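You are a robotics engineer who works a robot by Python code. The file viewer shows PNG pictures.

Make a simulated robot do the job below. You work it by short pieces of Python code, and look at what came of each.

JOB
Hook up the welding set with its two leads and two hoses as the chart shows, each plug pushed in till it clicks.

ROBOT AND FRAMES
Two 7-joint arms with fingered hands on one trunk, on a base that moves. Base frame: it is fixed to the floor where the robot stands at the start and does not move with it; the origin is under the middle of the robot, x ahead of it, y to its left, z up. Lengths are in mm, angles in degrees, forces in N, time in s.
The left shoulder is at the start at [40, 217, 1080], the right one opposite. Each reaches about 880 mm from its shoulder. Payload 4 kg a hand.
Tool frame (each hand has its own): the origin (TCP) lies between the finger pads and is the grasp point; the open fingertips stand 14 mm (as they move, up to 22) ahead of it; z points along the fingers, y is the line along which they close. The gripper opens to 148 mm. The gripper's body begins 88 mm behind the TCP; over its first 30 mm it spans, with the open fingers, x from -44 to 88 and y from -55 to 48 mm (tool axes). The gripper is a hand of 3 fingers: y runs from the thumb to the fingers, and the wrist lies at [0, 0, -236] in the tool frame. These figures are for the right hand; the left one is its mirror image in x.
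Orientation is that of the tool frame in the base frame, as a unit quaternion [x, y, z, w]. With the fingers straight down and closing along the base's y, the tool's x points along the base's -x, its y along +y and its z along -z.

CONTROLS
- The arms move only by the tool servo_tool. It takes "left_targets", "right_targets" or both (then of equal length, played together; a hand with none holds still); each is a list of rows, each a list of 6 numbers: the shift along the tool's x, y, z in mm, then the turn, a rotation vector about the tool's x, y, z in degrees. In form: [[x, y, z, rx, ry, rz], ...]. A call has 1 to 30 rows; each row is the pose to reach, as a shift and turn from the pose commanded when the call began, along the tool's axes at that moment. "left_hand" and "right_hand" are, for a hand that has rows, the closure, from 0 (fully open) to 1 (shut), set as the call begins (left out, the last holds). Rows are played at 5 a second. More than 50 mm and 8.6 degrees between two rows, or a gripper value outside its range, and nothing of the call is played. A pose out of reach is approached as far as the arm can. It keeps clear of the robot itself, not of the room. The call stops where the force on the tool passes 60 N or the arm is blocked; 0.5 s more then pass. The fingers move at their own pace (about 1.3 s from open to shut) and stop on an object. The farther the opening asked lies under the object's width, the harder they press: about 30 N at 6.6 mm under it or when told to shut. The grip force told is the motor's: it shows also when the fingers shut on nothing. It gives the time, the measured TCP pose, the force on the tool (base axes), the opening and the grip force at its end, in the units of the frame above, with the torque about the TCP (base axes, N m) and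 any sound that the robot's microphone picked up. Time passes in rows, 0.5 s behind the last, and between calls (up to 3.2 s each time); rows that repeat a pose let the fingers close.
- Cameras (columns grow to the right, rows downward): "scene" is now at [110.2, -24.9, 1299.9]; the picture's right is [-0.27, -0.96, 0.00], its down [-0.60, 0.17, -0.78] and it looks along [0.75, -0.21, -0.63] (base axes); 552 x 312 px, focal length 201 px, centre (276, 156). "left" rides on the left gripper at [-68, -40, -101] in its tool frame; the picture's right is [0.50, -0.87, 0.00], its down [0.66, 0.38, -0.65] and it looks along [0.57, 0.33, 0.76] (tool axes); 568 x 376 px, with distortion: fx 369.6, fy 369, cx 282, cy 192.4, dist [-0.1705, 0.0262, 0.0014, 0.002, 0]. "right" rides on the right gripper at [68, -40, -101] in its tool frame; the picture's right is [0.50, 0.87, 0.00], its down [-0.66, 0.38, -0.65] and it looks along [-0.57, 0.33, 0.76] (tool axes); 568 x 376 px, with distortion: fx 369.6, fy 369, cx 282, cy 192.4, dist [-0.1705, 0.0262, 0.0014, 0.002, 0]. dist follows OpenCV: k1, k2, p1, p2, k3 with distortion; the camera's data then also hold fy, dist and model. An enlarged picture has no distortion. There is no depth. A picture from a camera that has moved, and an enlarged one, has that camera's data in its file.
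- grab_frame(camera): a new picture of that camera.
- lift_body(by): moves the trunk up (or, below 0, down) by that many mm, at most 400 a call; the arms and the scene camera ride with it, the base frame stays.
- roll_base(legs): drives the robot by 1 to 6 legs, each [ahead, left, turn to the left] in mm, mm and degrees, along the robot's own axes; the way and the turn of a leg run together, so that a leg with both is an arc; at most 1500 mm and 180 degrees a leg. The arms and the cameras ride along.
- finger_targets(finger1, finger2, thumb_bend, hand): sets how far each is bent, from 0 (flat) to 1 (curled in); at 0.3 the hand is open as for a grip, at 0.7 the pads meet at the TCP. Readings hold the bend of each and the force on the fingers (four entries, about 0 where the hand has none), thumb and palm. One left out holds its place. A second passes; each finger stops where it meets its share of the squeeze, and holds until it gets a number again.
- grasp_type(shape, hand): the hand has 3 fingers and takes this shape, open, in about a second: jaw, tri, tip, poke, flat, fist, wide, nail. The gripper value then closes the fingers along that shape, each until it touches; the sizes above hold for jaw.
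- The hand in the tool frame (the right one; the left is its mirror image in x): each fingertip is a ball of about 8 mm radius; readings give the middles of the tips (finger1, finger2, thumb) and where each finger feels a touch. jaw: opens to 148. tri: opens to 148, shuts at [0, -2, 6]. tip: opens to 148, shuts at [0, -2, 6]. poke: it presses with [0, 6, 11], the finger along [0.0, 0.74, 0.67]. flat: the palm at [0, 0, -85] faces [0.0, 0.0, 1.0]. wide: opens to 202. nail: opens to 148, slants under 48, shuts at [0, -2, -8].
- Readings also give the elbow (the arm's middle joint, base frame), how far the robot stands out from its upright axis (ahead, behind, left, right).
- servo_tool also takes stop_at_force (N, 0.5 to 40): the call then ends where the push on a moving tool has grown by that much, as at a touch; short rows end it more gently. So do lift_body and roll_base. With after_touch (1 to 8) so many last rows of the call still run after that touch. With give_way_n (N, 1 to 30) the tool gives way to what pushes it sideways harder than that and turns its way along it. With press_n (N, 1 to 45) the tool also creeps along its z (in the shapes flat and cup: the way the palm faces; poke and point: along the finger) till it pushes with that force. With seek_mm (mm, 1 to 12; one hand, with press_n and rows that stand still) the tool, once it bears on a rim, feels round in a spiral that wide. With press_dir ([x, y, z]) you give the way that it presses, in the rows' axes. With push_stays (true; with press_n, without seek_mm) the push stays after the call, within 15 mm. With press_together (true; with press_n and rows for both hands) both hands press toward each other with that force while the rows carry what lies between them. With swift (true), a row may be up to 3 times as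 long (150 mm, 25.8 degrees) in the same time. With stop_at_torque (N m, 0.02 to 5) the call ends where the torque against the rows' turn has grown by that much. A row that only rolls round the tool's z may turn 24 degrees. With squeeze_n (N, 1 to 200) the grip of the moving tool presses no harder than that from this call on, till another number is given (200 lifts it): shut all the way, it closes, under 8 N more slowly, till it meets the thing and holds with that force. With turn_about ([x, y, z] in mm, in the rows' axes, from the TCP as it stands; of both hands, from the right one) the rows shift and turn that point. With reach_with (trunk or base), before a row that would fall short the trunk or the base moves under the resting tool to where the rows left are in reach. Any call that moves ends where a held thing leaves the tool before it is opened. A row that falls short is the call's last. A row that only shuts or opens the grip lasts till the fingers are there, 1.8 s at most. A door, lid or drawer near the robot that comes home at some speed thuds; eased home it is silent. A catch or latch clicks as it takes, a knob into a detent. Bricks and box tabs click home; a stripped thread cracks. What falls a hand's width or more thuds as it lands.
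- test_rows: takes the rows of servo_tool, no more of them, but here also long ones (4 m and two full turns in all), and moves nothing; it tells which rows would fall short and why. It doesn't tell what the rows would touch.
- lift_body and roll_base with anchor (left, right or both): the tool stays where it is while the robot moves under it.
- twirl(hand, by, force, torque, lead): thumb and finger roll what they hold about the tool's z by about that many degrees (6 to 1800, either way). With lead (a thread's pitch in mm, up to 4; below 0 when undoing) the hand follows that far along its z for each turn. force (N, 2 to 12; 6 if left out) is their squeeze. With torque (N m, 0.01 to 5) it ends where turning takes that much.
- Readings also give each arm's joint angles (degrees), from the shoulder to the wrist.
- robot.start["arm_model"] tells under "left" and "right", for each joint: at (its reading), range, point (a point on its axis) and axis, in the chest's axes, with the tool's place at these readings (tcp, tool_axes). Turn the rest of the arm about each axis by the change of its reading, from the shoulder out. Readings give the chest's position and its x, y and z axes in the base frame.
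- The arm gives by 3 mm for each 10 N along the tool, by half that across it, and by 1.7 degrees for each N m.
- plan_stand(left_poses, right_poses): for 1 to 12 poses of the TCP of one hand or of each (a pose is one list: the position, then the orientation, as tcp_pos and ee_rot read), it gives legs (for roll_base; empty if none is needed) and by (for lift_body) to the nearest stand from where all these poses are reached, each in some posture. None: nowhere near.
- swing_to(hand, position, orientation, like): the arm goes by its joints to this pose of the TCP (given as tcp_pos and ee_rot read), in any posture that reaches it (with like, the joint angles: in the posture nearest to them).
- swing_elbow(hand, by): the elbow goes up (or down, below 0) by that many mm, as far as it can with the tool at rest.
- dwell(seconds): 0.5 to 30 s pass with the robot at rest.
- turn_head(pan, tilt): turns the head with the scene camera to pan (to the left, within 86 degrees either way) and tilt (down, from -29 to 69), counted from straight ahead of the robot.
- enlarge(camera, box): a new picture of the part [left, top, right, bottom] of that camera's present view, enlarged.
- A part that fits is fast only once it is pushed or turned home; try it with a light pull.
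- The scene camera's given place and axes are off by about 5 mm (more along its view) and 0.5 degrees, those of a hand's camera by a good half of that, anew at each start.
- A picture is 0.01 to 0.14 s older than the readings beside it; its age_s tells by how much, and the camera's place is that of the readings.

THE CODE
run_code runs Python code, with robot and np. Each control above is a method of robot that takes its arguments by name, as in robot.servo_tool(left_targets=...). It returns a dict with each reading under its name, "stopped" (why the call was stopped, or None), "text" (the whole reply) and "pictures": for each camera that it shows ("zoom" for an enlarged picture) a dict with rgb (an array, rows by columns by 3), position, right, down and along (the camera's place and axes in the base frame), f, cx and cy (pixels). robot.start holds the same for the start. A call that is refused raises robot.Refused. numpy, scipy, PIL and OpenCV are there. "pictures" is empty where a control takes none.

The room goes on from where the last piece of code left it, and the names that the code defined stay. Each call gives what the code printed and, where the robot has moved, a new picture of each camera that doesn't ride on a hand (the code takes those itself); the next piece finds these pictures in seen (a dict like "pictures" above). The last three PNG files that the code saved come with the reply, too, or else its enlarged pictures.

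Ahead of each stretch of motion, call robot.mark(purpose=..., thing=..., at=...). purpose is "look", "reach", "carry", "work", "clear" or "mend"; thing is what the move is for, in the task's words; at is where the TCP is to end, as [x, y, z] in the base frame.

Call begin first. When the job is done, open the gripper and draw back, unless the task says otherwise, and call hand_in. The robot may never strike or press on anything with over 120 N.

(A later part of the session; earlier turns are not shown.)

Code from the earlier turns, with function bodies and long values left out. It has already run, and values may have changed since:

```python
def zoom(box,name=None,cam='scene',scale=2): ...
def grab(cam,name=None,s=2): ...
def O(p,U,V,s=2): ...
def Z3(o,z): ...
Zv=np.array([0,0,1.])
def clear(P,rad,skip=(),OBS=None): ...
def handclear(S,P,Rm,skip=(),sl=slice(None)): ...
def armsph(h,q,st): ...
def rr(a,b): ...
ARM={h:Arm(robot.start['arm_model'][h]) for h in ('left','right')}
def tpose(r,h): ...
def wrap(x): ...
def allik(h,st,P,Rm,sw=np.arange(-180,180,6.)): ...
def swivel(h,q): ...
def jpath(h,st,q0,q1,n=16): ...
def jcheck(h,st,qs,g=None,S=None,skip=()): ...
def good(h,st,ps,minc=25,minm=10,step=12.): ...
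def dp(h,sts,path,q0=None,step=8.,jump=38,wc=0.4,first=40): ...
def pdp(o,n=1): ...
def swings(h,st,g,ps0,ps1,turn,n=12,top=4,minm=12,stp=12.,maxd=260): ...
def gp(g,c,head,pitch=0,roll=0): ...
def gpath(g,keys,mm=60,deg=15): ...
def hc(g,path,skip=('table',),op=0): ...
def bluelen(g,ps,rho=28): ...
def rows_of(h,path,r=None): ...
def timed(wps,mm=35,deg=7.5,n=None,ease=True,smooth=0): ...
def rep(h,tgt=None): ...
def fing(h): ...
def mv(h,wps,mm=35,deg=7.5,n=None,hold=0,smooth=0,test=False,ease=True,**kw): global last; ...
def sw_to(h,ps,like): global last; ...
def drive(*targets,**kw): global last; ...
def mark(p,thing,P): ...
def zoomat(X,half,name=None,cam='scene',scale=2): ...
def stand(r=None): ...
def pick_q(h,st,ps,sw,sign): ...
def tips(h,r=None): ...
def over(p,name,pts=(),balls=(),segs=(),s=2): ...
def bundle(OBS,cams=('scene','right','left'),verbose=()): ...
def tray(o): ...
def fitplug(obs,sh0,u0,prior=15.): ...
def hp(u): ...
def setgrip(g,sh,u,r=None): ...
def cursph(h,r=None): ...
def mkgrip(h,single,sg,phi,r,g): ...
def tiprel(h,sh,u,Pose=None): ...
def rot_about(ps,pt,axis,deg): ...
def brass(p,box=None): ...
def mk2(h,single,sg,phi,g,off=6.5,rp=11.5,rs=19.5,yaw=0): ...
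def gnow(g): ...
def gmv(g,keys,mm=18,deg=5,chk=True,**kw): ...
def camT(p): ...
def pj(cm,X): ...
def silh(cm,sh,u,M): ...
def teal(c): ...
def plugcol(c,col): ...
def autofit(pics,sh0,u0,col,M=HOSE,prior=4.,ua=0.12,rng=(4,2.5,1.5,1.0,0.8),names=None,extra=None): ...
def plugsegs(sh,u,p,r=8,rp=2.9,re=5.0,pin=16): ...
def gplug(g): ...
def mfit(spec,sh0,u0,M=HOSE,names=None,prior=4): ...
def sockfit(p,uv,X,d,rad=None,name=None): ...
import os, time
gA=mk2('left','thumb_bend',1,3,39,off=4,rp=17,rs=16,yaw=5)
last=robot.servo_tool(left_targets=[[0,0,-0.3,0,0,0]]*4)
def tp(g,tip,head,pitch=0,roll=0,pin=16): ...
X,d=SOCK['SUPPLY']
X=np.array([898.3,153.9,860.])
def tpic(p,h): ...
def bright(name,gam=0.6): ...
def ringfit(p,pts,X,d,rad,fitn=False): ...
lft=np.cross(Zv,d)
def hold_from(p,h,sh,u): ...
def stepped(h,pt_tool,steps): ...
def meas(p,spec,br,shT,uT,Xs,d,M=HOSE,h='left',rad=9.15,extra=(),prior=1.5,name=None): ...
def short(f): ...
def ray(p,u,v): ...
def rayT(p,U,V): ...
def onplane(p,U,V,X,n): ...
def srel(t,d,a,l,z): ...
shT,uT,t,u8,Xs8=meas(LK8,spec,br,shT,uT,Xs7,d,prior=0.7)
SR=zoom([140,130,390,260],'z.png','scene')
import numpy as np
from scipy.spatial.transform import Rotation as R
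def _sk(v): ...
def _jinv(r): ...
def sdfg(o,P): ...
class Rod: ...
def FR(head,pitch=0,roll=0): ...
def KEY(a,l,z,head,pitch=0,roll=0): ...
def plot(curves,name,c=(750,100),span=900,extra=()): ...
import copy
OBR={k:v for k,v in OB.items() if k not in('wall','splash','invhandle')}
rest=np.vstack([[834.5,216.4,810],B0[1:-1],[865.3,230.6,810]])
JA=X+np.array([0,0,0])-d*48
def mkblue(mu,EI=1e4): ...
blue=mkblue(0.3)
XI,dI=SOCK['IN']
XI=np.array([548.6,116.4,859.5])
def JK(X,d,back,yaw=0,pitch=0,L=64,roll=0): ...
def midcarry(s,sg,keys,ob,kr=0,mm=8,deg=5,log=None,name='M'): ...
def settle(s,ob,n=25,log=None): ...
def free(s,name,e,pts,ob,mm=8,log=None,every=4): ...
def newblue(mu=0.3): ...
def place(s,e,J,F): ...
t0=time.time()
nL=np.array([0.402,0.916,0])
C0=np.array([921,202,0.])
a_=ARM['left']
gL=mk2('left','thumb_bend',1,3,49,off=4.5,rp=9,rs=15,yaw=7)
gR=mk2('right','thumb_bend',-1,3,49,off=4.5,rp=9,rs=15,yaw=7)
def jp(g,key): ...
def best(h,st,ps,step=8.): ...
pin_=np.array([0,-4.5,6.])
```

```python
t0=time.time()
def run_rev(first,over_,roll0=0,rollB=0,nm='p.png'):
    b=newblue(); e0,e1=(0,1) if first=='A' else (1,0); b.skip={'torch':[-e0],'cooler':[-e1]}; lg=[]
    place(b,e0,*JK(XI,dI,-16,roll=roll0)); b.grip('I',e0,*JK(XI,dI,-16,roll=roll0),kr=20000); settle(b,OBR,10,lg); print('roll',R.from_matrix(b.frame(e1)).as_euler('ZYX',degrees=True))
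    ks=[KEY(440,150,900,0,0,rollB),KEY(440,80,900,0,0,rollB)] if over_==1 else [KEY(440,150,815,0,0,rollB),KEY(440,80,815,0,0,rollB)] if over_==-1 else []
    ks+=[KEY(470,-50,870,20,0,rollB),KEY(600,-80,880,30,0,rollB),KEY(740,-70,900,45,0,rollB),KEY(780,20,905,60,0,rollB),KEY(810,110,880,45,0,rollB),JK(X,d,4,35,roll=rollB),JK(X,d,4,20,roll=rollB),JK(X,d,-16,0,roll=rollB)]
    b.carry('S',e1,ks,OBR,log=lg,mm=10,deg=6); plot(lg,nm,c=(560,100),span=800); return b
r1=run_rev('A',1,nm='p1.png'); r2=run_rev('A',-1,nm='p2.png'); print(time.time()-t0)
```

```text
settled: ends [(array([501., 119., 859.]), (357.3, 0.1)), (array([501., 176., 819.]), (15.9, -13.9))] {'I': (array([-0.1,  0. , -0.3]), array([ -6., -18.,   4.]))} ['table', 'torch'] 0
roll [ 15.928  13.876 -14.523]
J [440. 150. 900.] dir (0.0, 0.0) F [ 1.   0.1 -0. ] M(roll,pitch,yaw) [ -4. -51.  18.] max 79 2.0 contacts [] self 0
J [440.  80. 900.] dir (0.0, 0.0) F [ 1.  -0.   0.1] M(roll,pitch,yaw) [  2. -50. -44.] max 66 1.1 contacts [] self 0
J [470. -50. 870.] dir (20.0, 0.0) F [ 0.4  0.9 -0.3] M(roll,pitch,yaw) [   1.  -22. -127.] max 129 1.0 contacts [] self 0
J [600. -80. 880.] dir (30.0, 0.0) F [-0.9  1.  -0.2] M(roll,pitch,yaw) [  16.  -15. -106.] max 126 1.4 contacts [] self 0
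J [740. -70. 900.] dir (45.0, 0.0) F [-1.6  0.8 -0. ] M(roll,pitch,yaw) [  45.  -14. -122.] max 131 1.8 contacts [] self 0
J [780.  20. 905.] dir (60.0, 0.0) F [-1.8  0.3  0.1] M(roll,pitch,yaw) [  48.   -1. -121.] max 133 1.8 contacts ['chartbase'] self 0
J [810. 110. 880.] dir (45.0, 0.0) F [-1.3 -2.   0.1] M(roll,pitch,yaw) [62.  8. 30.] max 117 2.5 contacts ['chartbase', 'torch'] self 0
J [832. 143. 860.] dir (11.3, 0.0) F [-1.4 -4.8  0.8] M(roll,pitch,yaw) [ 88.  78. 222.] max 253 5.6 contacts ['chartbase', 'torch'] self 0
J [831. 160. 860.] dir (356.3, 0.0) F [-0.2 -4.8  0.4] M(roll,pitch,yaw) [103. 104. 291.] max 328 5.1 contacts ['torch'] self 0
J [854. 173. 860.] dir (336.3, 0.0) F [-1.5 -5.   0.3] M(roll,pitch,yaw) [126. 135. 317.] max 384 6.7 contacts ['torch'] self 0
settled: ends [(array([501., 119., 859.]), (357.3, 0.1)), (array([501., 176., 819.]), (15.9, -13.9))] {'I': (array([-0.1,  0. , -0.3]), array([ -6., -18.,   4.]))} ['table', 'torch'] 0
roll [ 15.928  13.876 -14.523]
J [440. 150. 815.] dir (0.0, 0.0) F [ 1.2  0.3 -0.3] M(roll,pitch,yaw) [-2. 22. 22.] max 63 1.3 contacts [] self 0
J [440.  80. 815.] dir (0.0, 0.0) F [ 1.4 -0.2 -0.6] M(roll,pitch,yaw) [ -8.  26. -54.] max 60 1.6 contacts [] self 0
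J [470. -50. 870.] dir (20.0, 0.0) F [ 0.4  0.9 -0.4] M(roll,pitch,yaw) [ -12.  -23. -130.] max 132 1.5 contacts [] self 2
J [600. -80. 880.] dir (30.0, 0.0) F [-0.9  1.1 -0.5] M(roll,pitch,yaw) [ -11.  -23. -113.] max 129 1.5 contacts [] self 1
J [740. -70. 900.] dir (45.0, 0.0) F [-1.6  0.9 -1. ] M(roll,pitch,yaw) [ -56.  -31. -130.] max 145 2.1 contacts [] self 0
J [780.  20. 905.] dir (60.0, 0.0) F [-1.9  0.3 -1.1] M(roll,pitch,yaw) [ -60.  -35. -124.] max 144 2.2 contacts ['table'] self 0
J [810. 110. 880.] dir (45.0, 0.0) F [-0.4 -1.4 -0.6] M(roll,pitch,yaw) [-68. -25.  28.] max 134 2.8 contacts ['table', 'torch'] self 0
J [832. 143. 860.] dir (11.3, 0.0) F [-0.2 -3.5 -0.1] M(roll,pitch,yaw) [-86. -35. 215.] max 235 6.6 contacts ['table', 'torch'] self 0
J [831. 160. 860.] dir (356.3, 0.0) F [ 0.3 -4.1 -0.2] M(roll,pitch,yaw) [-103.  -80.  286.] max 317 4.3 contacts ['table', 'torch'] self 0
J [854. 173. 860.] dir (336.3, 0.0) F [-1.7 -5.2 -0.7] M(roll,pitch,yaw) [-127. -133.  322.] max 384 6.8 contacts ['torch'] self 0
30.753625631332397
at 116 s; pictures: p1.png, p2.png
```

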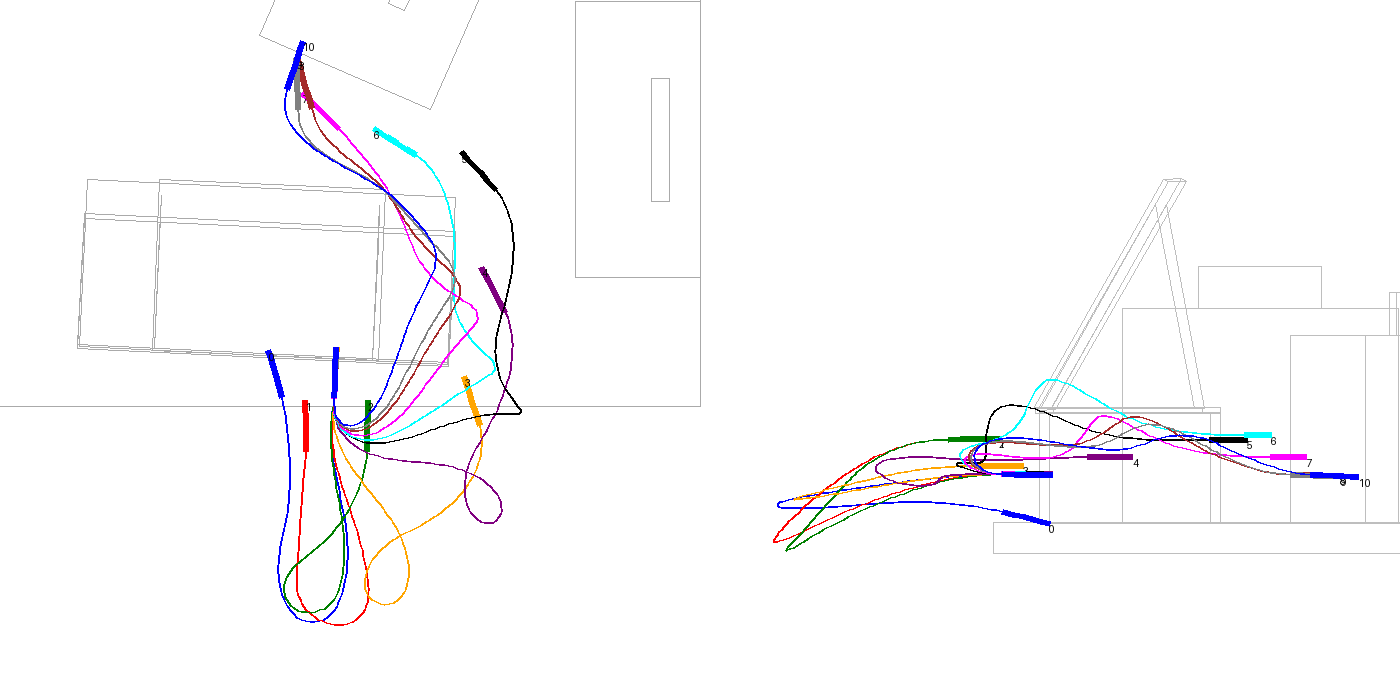

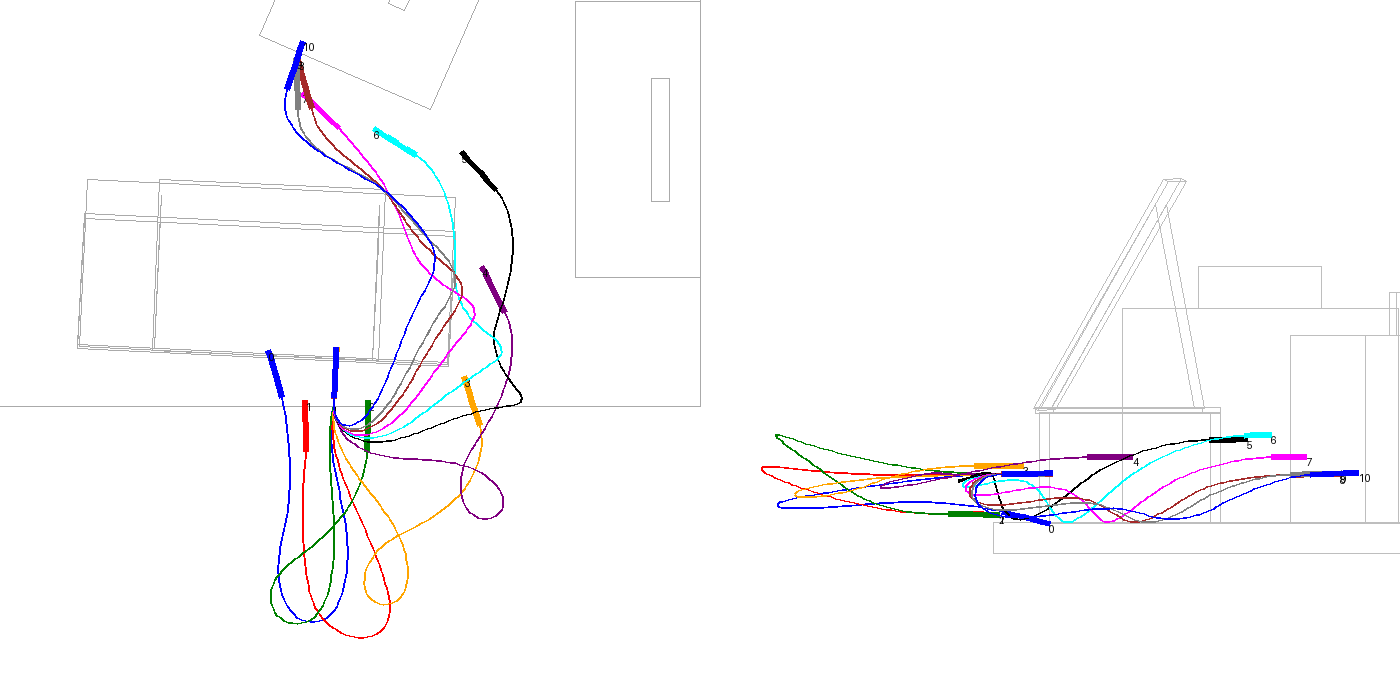

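```python
mark('mend','blue hose plug out of COOLER SUPPLY',tpose(last,'left')[0]-d*26)
mv('left',stepped('left',pin_,[(d*1+lft*1.0,Zv*22)]),n=4); fing('left')
mv('left',stepped('left',pin_,[(-d*24,Zv*0)]),n=10,ease=False,stop_at_force=24); fing('left')
LK14=zoom([230,130,450,276],'z.png','left'); bright('z.png')
```

```text
left stop None t 117.5 P [848.7 171.2 867. ] F [-2.1  1.8 -0.7] T [ 0.04 -0.03 -0.03] q [  85.   14.  -88.   59.  118. -107.   54.] sw 87 elbow [1019.  400. 1121.] err [-1.9 -2.  -0.1] 0.72
  >> left_touch: [-, -, [3.4, -9.1, 6.0]]
  >> left joints allow a turn about the tool's z of: [230.0, -140.0]
left tips [[-3.0, 2.8, 5.4], [5.1, 5.0, 0.8], [0.1, -14.0, 4.6]] bend [0.71, 0.72, 0.65] ff [0.1, 0.1, 0.0, 0.1, 8.5, 0.0] w 10.8 gf 30.2
left stop None t 119.9 P [828.  180.3 867. ] F [ 1.1 -1.5 -0.1] T [-0.02  0.03  0.02] q [  85.   13.  -89.   62.  118. -107.   58.] sw 88 elbow [1012.  399. 1124.] err [ 1.3 -0.5  0. ] 0.58
  >> left_touch: [-, -, [4.0, -9.5, 6.1]]
  >> left joints allow a turn about the tool's z of: [240.0, -140.0]
  >> heard: pop
left tips [[-3.0, 2.8, 5.4], [5.1, 5.0, 0.8], [0.1, -14.0, 4.6]] bend [0.71, 0.72, 0.66] ff [0.0, 0.1, 0.1, 0.0, 4.8, 0.0] w 10.7 gf 30.2
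at 120 s; pictures: scene, z.png
```

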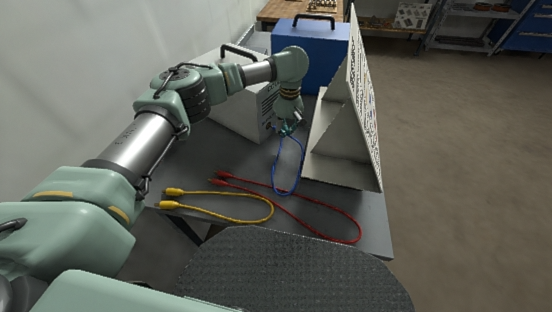

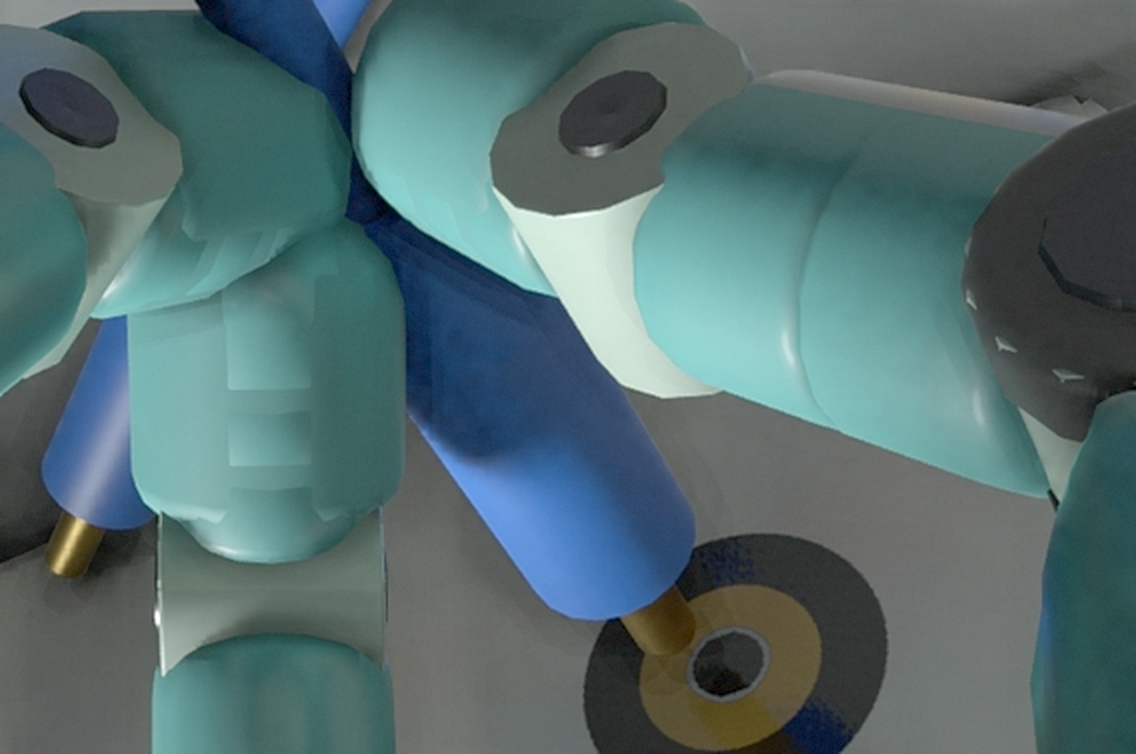

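```python
spec=dict(sh=[(552,608),(585,619),(620,617),(680,580),(695,540),(692,510)],side=[(440,458),(540,593),(630,400),(680,492)],pin=[(623,618),(645,648),(676,586),(693,620)],tiprim=[(665,656),(692,640)],rear=[(365,226),(400,213)])
br=[(745,585),(800,600),(822,650),(800,715),(720,751),(660,728),(640,680),(690,600)]
shT,uT,t,u_,Xs_=meas(LK14,spec,br,shT,uT,Xs8,d,prior=2)
gA.sh,gA.u=shT,uT; print(shT,uT)
ws=[jp(gA,KEY(826,205,860,312)),jp(gA,KEY(828,238,852,298)),jp(gA,KEY(828,242,832,297))]
print([handclear(cursph('left'),*w) for w in ws])
mark('mend','blue hose laid on the table',jp(gA,KEY(828,242,811,297))[0])
mv('left',ws,mm=14,deg=6,smooth=3); fing('left')
LK15=grab('left','l.png'); SK15=zoomat([830,300,820],70,'s.png')
```

```text
fit res [0.1, 0.0, 0.1, 0.3, 0.1, 0.2, 0.1, 0.3, 0.2, 0.4, 0.1, 0.3, 0.0, 0.3, 0.1, 0.0, 0.1, 0.1] sd [0.93 0.78 0.94 0.01 0.01]
sh [877.9 160.1 860.1] (333.0, -1.6) moved [-0.9 -3.3 -1. ]
ring [899.4 153.2 860.4] (336.3, 0.0) rms 0.13
tip rel socket axial -6.5 left -3.3 up -0.8; yaw off -3.3 pitch -1.6
[[-54.9  -7.6   0.5]
 [-47.   -9.6   5.6]
 [-52.3   9.3   1.5]]
[51.95  -3.186  9.251] [0.998 0.029 0.061]
[(20.6, 'torch', 5), (23.7, 'torch', 6), (19.0, 'torch', 21)]
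left stop None t 122.2 P [822.8 245.  836.9] F [ 2.8 -4.  -0.2] T [0.04 0.04 0.12] q [  80.   20.  -87.   85.  111. -107.   38.] sw 85 elbow [1054.  411. 1090.] err [ 1.   1.3 -1.2] 0.30
  >> left_touch: [-, -, [3.6, -10.1, 6.0]]
  >> left joints allow a turn about the tool's z of: [230.0, -160.0]
left tips [[-3.0, 2.8, 5.4], [4.5, 3.5, 1.1], [0.1, -14.0, 4.6]] bend [0.71, 0.72, 0.66] ff [0.1, 0.0, 0.0, 0.1, 5.8, 0.0] w 10.3 gf 29.4
at 122 s; pictures: scene, l.png, s.png
```

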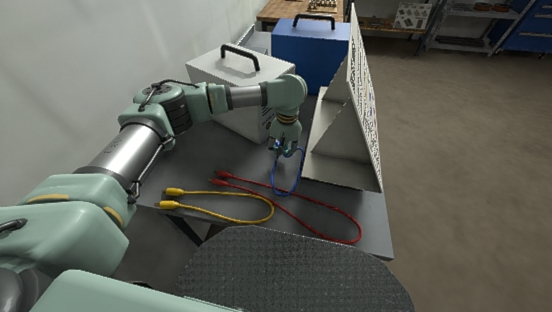

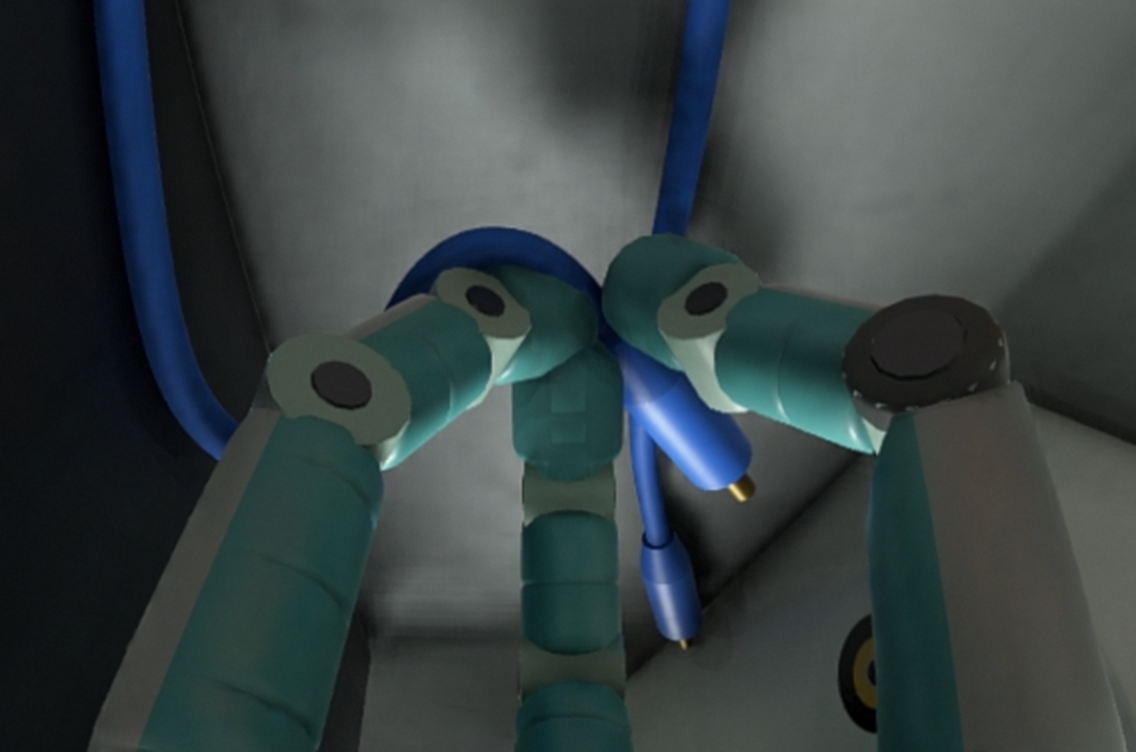

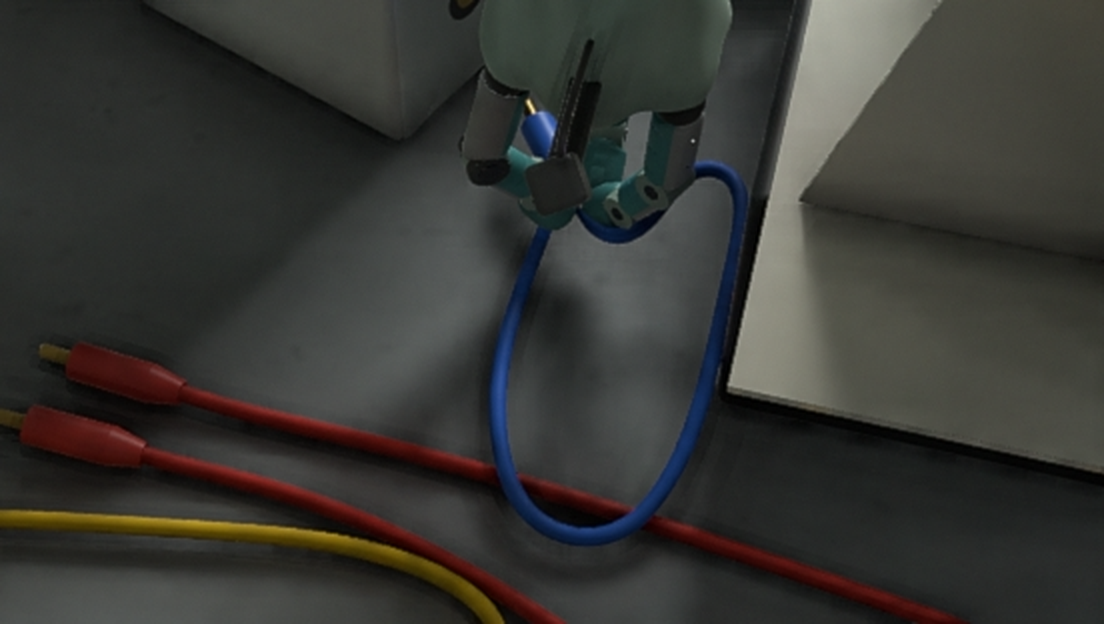

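```python
SK16=zoomat([775,300,840],38,'s.png'); bright('s.png',.5)
LK16=zoom([0,0,300,260],'z.png','left'); bright('z.png',.45)
RK16=grab('right','r.png')
```

```text
at 122 s; pictures: s.png, z.png, r.png
```

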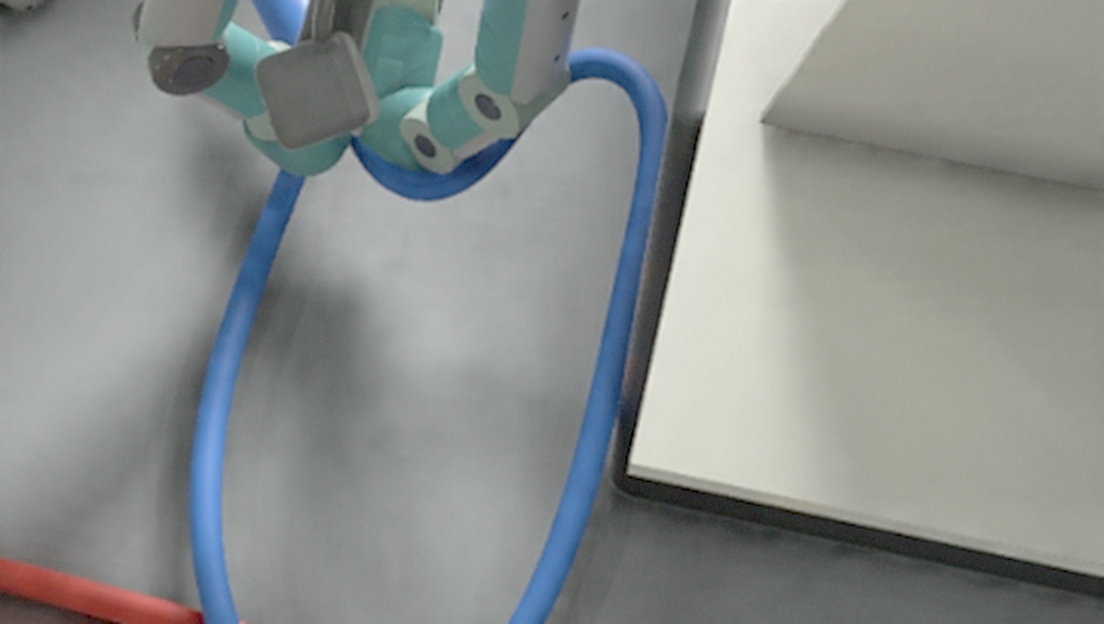

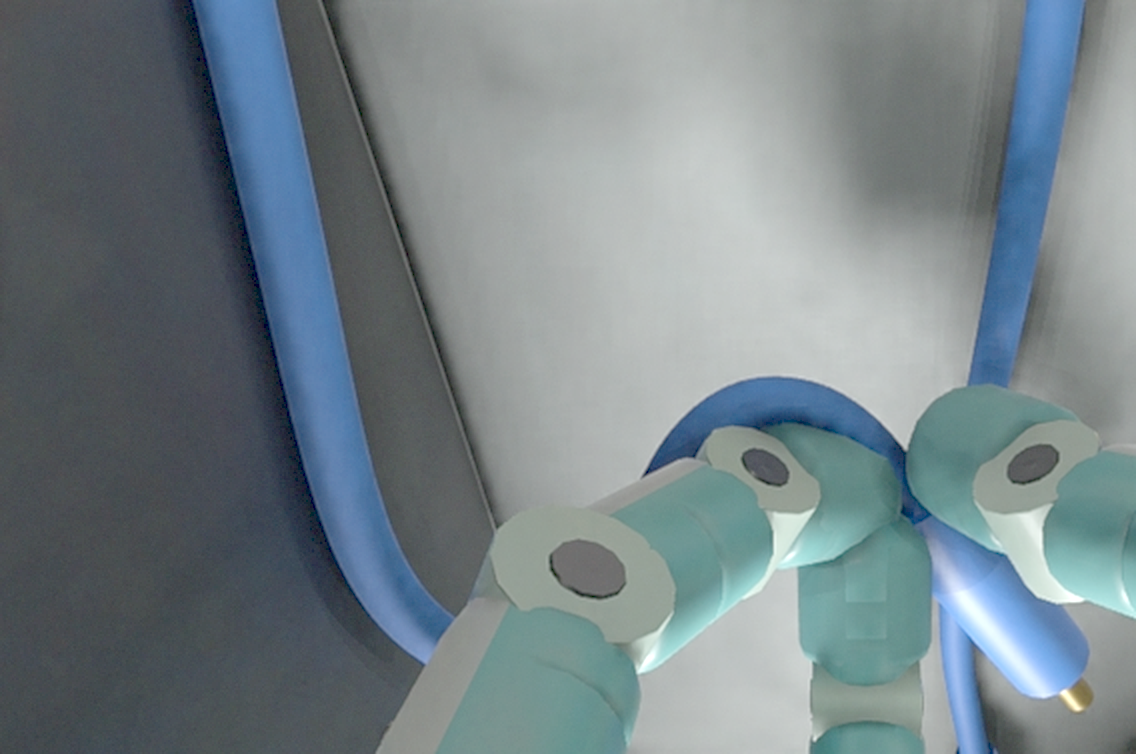

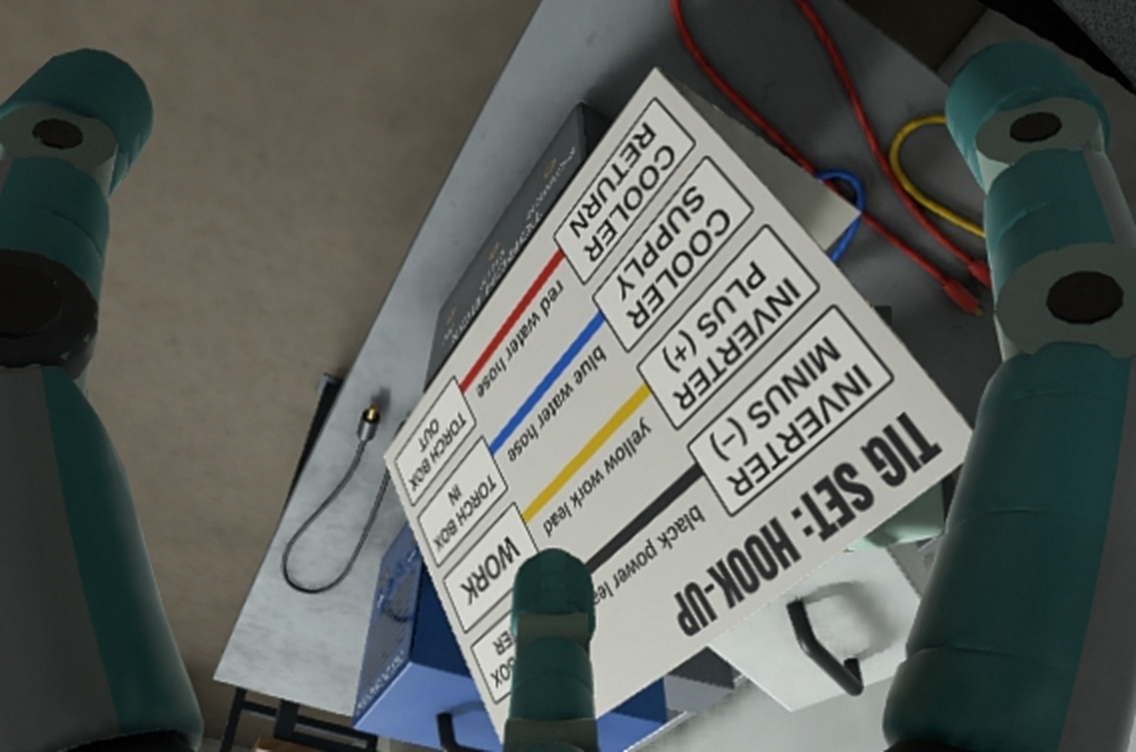

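```python
def mk(EI,w,wp,mu): 
    b=Rod(rest[:-2].tolist()+[[848,259,810],rest[-1].tolist()],300.7,310,mu=mu,EI=EI,w=w,wp=wp); b.kc=1.0; return b
t0=time.time(); cal={}
for par in ((2200,2.2e-4,0.12,1.4),(2200,5e-4,0.2,1.4)):
    b=mk(*par); b.step(OBR,60); b.skip={'cooler':[0]}; lg=[]
    b.carry('A',0,[KEY(838,198,826,318),KEY(838,197,858,319),KEY(846,188,860,322),KEY(843,178,860,336),KEY(*JA,336.3)],OBR,mm=3,deg=2,log=lg); s1=b.pts()
    b.carry('A',0,[KEY(835,182,860,333),KEY(826,205,860,312),KEY(828,238,852,298),KEY(828,242,832,301)],OBR,mm=3,deg=2,log=lg); cal[par]=(b,s1)
over(SR,'z.png',segs=[list(v[1]) for v in cal.values()]); over(SK15,'s.png',segs=[list(v[0].pts()) for v in cal.values()]); print(time.time()-t0)
```

```text
J [838. 198. 826.] dir (318.0, 0.0) F [-0.   0.4 -0.2] M(roll,pitch,yaw) [  0.  -3. -20.] max 20 0.6 contacts ['table', 'torch'] self 0
J [838. 197. 858.] dir (319.0, 0.0) F [-0.   0.4 -0.3] M(roll,pitch,yaw) [  2. -12. -20.] max 24 1.1 contacts ['table', 'torch'] self 0
J [846. 188. 860.] dir (322.0, 0.0) F [ 0.1  0.3 -0.3] M(roll,pitch,yaw) [  0.  -7. -23.] max 25 0.7 contacts ['cooler', 'table', 'torch'] self 0
J [843. 178. 860.] dir (336.0, 0.0) F [-0.   0.7 -0.3] M(roll,pitch,yaw) [  0.  -8. -40.] max 41 0.8 contacts ['cooler', 'table', 'torch'] self 0
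J [854. 173. 860.] dir (336.3, 0.0) F [-0.   0.6 -0.3] M(roll,pitch,yaw) [  0.  -7. -36.] max 42 1.0 contacts ['cooler', 'table', 'torch'] self 0
J [835. 182. 860.] dir (333.0, 0.0) F [ 0.2  0.2 -0.2] M(roll,pitch,yaw) [ -0.  -5. -35.] max 37 0.6 contacts ['cooler', 'table', 'torch'] self 0
J [826. 205. 860.] dir (312.0, 0.0) F [ 0.1  0.  -0.2] M(roll,pitch,yaw) [ -1.  -4. -16.] max 31 0.7 contacts ['cooler', 'table', 'torch'] self 0
J [828. 238. 852.] dir (298.0, 0.0) F [ 0.1 -0.2 -0.1] M(roll,pitch,yaw) [-0. -3.  5.] max 15 0.4 contacts ['cooler', 'table'] self 0
J [828. 242. 832.] dir (301.0, 0.0) F [ 0.1 -0.2 -0.1] M(roll,pitch,yaw) [-0. -1.  6.] max 6 0.3 contacts ['table'] self 0
J [838. 198. 826.] dir (318.0, 0.0) F [-0.   0.4 -0.3] M(roll,pitch,yaw) [  0.  -2. -20.] max 20 1.6 contacts ['table', 'torch'] self 0
J [838. 197. 858.] dir (319.0, 0.0) F [-0.1  0.4 -0.5] M(roll,pitch,yaw) [  1. -11. -20.] max 24 1.1 contacts ['table', 'torch'] self 0
J [846. 188. 860.] dir (322.0, 0.0) F [-0.1  0.5 -0.4] M(roll,pitch,yaw) [  0.  -7. -23.] max 25 0.8 contacts ['table', 'torch'] self 0
J [843. 178. 860.] dir (336.0, 0.0) F [-0.1  0.9 -0.5] M(roll,pitch,yaw) [ -0.  -9. -42.] max 44 1.1 contacts ['table', 'torch'] self 0
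J [854. 173. 860.] dir (336.3, 0.0) F [-0.   0.6 -0.4] M(roll,pitch,yaw) [ -1.  -4. -37.] max 42 1.0 contacts ['table', 'torch'] self 0
J [835. 182. 860.] dir (333.0, 0.0) F [ 0.3  0.  -0.3] M(roll,pitch,yaw) [ -0.  -3. -33.] max 37 0.6 contacts ['table', 'torch'] self 0
J [826. 205. 860.] dir (312.0, 0.0) F [ 0.1  0.1 -0.3] M(roll,pitch,yaw) [  0.  -5. -17.] max 30 0.6 contacts ['cooler', 'table', 'torch'] self 0
J [828. 238. 852.] dir (298.0, 0.0) F [ 0.1 -0.3 -0.3] M(roll,pitch,yaw) [ 0. -3.  7.] max 16 0.6 contacts ['cooler', 'table', 'torch'] self 0
J [828. 242. 832.] dir (301.0, 0.0) F [ 0.2 -0.3 -0.2] M(roll,pitch,yaw) [0. 0. 6.] max 7 0.4 contacts ['cooler', 'table', 'torch'] self 0
25.636588096618652
at 122 s; pictures: z.png, s.png
```

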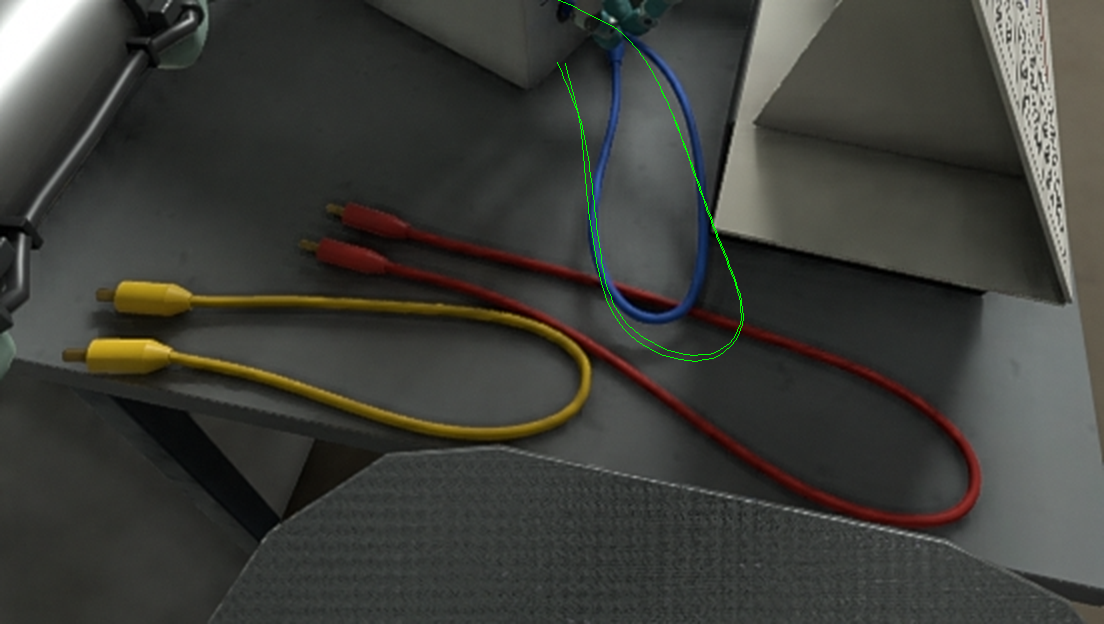

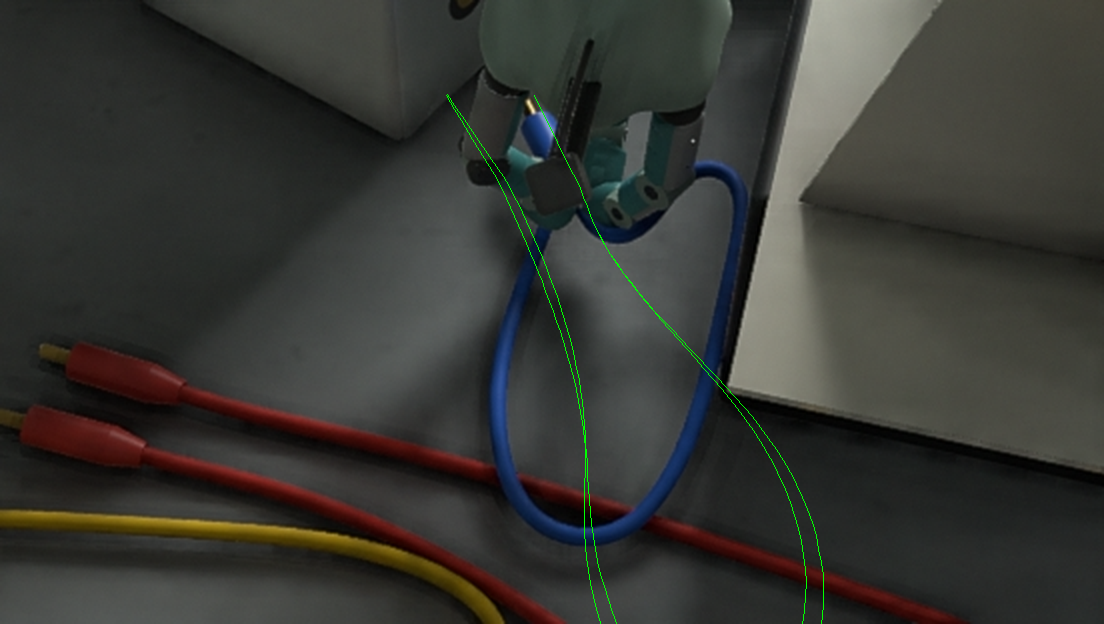

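```python
src=open('rod.py').read()
src=src.replace("E+=s.mu*f*q; F[i]+=s.mu*f*v/q; Hs[i]+=s.mu*f/q*T","mf=s.mus[i]*f; E+=mf*q; F[i]+=mf*v/q; Hs[i]+=mf/q*T").replace("s.hold={};","s.mus=np.where(s.sr<3.2,0.3,np.where((s.si==0)|(s.si==n+1),0.6,mu)); s.hold={};").replace("q=np.sqrt(v@v+.01)","q=np.sqrt(v@v+.002)")
open('rod.py','w').write(src); exec(src)
t0=time.time(); cal={}
for par in ((2200,2.2e-4,0.12,1.6),(3500,5e-4,0.12,2.0)):
    b=mk(*par); b.step(OBR,60); b.skip={'cooler':[0]}; lg=[]
    b.carry('A',0,[KEY(838,198,826,318),KEY(838,197,858,319),KEY(846,188,860,322),KEY(843,178,860,336),KEY(*JA,336.3)],OBR,mm=3,deg=2); [b.step(OBR,40) for i in range(10)]; s1=b.pts()
    b.carry('A',0,[KEY(835,182,860,333),KEY(826,205,860,312),KEY(828,238,852,298),KEY(828,242,832,301)],OBR,mm=2,deg=2,log=lg); cal[par]=(b,s1)
over(SR,'z.png',segs=[list(v[1]) for v in cal.values()]); over(SK15,'s.png',segs=[list(v[0].pts()) for v in cal.values()]); print(time.time()-t0)
# real S shape
pp=[((352,140),832),((385,180),832),((425,190),832),((470,175),833),((510,145),835),((575,68),842),((605,62),845),((640,85),846),((652,120),846),((640,220),843),((612,350),838)]
print(np.array([Z3(O(SK16,*q),z) for q,z in pp]).round(0))
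```

```text
J [835. 182. 860.] dir (333.0, 0.0) F [ 1.  -1.3  0.2] M(roll,pitch,yaw) [ 2. 10.  6.] max 24 1.7 contacts ['cooler', 'table', 'torch'] self 0
J [826. 205. 860.] dir (312.0, 0.0) F [ 2.4 -2.1  1. ] M(roll,pitch,yaw) [11. 69. 11.] max 71 3.4 contacts ['cooler', 'table', 'torch'] self 0
J [828. 238. 852.] dir (298.0, 0.0) F [ 2.1 -1.1  0.9] M(roll,pitch,yaw) [ 1. 73.  3.] max 76 3.3 contacts ['table', 'torch'] self 0
J [828. 242. 832.] dir (301.0, 0.0) F [ 2.2 -0.9  0.7] M(roll,pitch,yaw) [ -3.  83. -10.] max 84 2.5 contacts ['table', 'torch'] self 0
J [835. 182. 860.] dir (333.0, 0.0) F [ 1.7 -2.1  0.4] M(roll,pitch,yaw) [ 2. 11. 13.] max 37 2.8 contacts ['cooler', 'table', 'torch'] self 0
J [826. 205. 860.] dir (312.0, 0.0) F [ 4.3 -3.6  1.6] M(roll,pitch,yaw) [ 17. 105.  40.] max 114 6.1 contacts ['cooler', 'table', 'torch'] self 0
J [828. 238. 852.] dir (298.0, 0.0) F [ 3.3 -1.6  1.5] M(roll,pitch,yaw) [  2. 112.  18.] max 118 5.8 contacts ['table', 'torch'] self 0
J [828. 242. 832.] dir (301.0, 0.0) F [ 3.5 -1.5  1.1] M(roll,pitch,yaw) [ -5. 130.  -5.] max 130 4.0 contacts ['table', 'torch'] self 0
52.963574171066284
[[828. 253. 832.]
 [818. 263. 832.]
 [809. 264. 832.]
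 [799. 258. 833.]
 [792. 249. 835.]
 [780. 229. 842.]
 [773. 228. 845.]
 [764. 234. 846.]
 [760. 244. 846.]
 [759. 272. 843.]
 [761. 305. 838.]]
at 122 s; pictures: z.png, s.png
```

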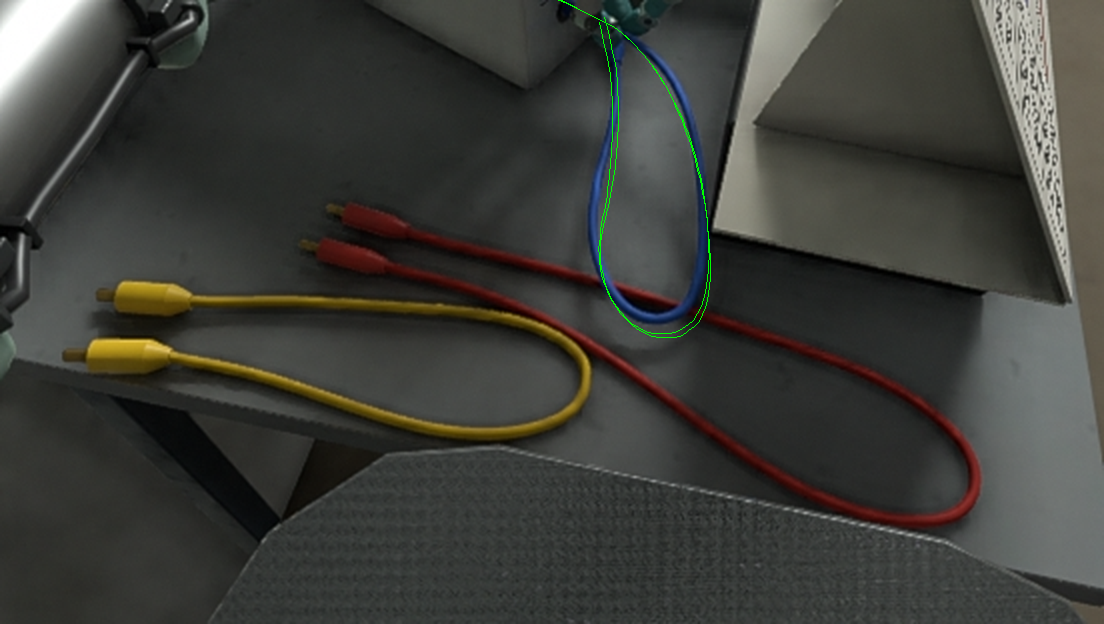

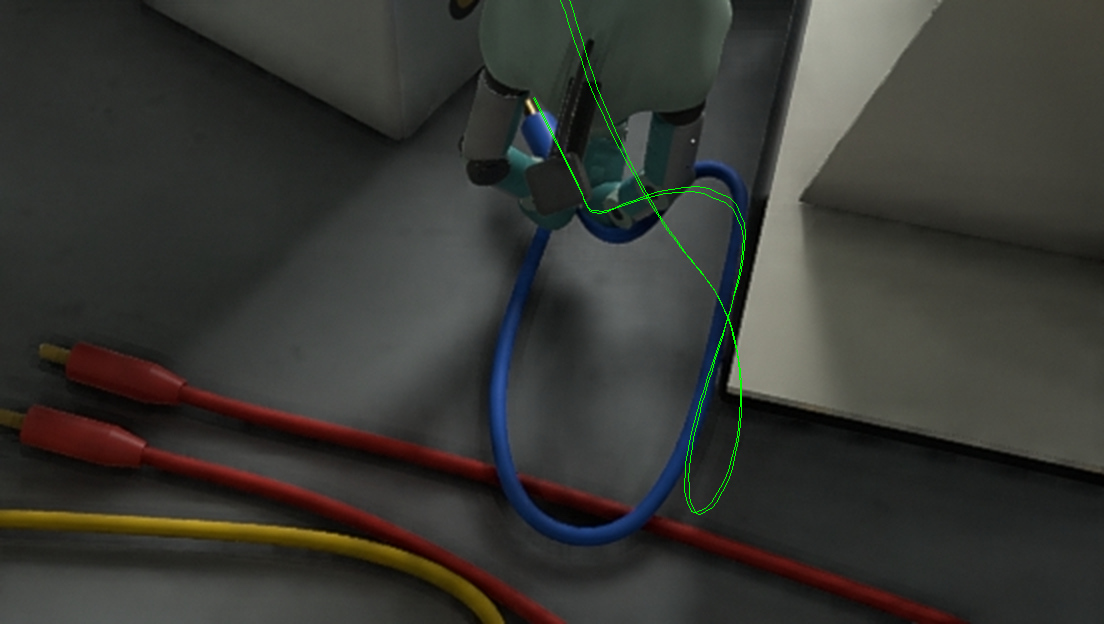

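```python
PAR=(3000,3e-4,0.15,1.4)
t0=time.time(); b=mk(*PAR); b.step(OBR,60); b.skip={'cooler':[0]}
b.carry('A',0,[KEY(838,197,858,319),KEY(*JA,336.3)],OBR,mm=5,deg=3)
b.carry('B',1,[KEY(870,270,815,295),KEY(900,260,1080,300,10),KEY(930,180,1230,320,20),KEY(930,80,1220,60,20)],OBR,mm=12,deg=7); b_hi=copy.deepcopy(b); lg=[b.pts()]
b.carry('B',1,[KEY(900,-30,1160,100,25),KEY(870,-90,1060,110,25),KEY(820,-100,960,110,15),KEY(700,-85,890,100,5),KEY(560,-80,880,100),KEY(485,-40,870,80),JK(XI,dI,6,15)],OBR,log=lg,mm=12,deg=7)
plot(lg,'p.png',c=(720,50),span=700); print(time.time()-t0)
```

```text
J [ 900.  -30. 1160.] dir (100.0, 25.0) F [-0.2  0.4 -0.5] M(roll,pitch,yaw) [ -4. -58. -21.] max 62 0.7 contacts [] self 0
J [ 870.  -90. 1060.] dir (110.0, 25.0) F [-0.2  0.5 -0.3] M(roll,pitch,yaw) [ -6. -65. -12.] max 66 0.6 contacts [] self 0
J [ 820. -100.  960.] dir (110.0, 15.0) F [0.1 0.2 0.5] M(roll,pitch,yaw) [ -0. -28. -10.] max 67 0.6 contacts ['table'] self 0
J [700. -85. 890.] dir (100.0, 5.0) F [-0.4  0.1  0.7] M(roll,pitch,yaw) [-12.  18.  29.] max 56 3.2 contacts ['inverter', 'table'] self 0
J [560. -80. 880.] dir (100.0, 0.0) F [-0.3  0.5 -0. ] M(roll,pitch,yaw) [ -7. -15.  56.] max 52 0.7 contacts ['table'] self 0
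J [485. -40. 870.] dir (80.0, 0.0) F [ 0.6  0.7 -0.2] M(roll,pitch,yaw) [ -4. -16. 103.] max 104 0.9 contacts ['torch'] self 0
J [480. 103. 860.] dir (12.3, 0.0) F [ 1.5  0.2 -0.2] M(roll,pitch,yaw) [ -6. -34. 134.] max 138 1.5 contacts ['torch'] self 0
26.120572805404663
at 122 s; pictures: p.png
```

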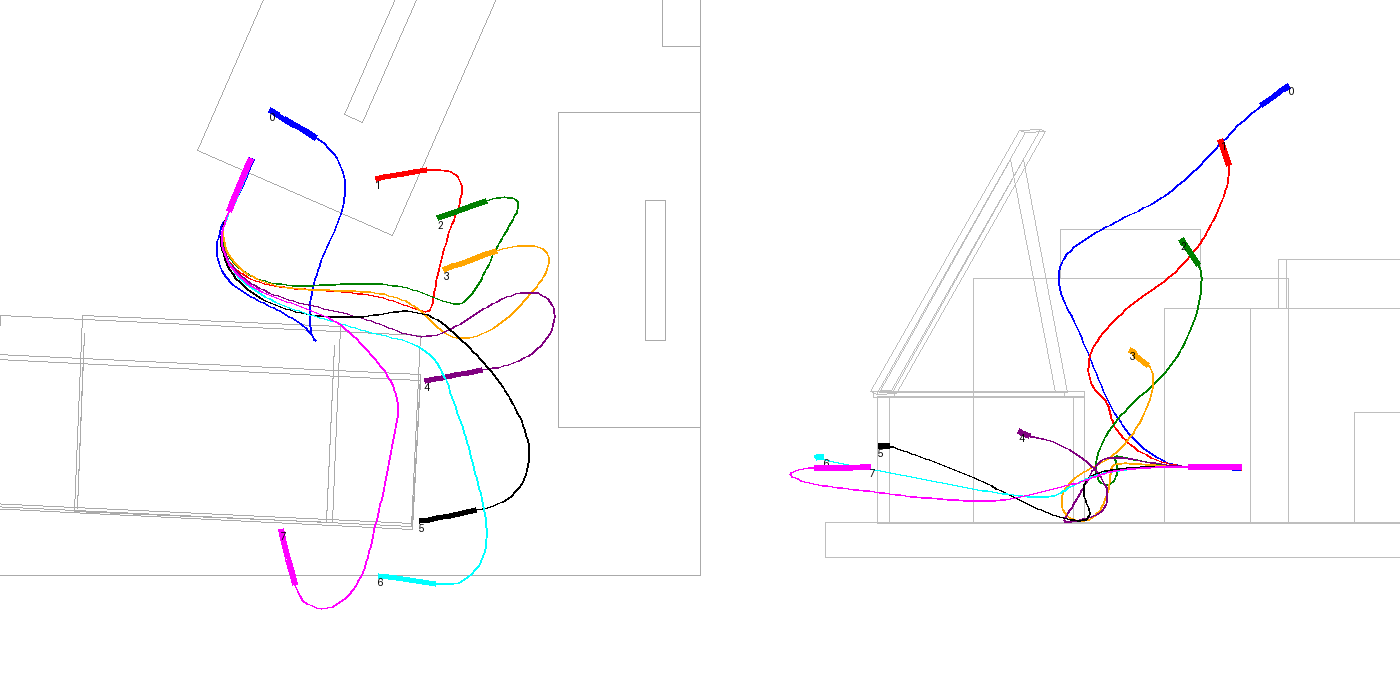

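```python
t0=time.time(); b=mk(*PAR); b.step(OBR,60); b.skip={'cooler':[0]}
b.carry('A',0,[KEY(838,197,858,319),KEY(*JA,336.3),KEY(826,205,860,312)],OBR,mm=5,deg=3); b.skip={}; b_now=copy.deepcopy(b); lg=[b.pts()]
b.carry('A',0,[KEY(830,190,950,300),KEY(820,150,1080,300),KEY(800,0,1080,300),KEY(770,-80,1000,320),KEY(680,-85,930,350),KEY(560,-80,900,30),KEY(485,-40,880,40),JK(XI,dI,6,10),JK(XI,dI,-16,0)][:-1],OBR,log=lg,mm=12,deg=7)
settle(b,OBR,10,lg); plot(lg,'p.png',c=(680,130),span=750); print(time.time()-t0); b_tr=copy.deepcopy(b)
```

```text
J [830. 190. 950.] dir (300.0, 0.0) F [ 0.   0.1 -0.4] M(roll,pitch,yaw) [ -1. -22.  -8.] max 25 0.5 contacts ['cooler', 'table', 'torch'] self 0
J [ 820.  150. 1080.] dir (300.0, 0.0) F [ 0.   0.  -0.4] M(roll,pitch,yaw) [ -4. -22.  -7.] max 26 0.5 contacts ['ribL', 'table'] self 0
J [ 800.    0. 1080.] dir (300.0, 0.0) F [-0.   0.  -0.3] M(roll,pitch,yaw) [ -3. -14.   4.] max 22 0.4 contacts ['chartbase', 'cooler', 'table'] self 0
J [ 770.  -80. 1000.] dir (320.0, 0.0) F [ 0.2  0.3 -0.1] M(roll,pitch,yaw) [ -3.  14. -39.] max 44 0.7 contacts ['cooler', 'ribR', 'table'] self 0
J [680. -85. 930.] dir (350.0, 0.0) F [ 0.3 -0.1 -0.3] M(roll,pitch,yaw) [  2.  21. -38.] max 76 0.7 contacts ['chartbase', 'ribR', 'table', 'torch'] self 0
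J [560. -80. 900.] dir (30.0, 0.0) F [ 1.5  0.7 -0.5] M(roll,pitch,yaw) [  -5.  105. -102.] max 160 2.0 contacts ['board', 'chartbase', 'ribR', 'table'] self 0
J [485. -40. 880.] dir (40.0, 0.0) F [ 0.6  0.4 -0.3] M(roll,pitch,yaw) [ 8. 79. 48.] max 152 1.9 contacts ['chartbase', 'table', 'torch'] self 0
J [479. 109. 860.] dir (7.3, 0.0) F [ 0.7  0.  -0.2] M(roll,pitch,yaw) [ 7. 75. 52.] max 95 0.8 contacts ['chartbase', 'cooler'] self 0
settled: ends [(array([479., 109., 859.]), (8.3, -1.4)), (array([831.,  95., 862.]), (8.9, -47.3))] {'A': (array([ 0.7,  0. , -0.2]), array([-3., 74., 51.]))} ['chartbase', 'cooler'] 0
28.77608346939087
at 122 s; pictures: p.png
```

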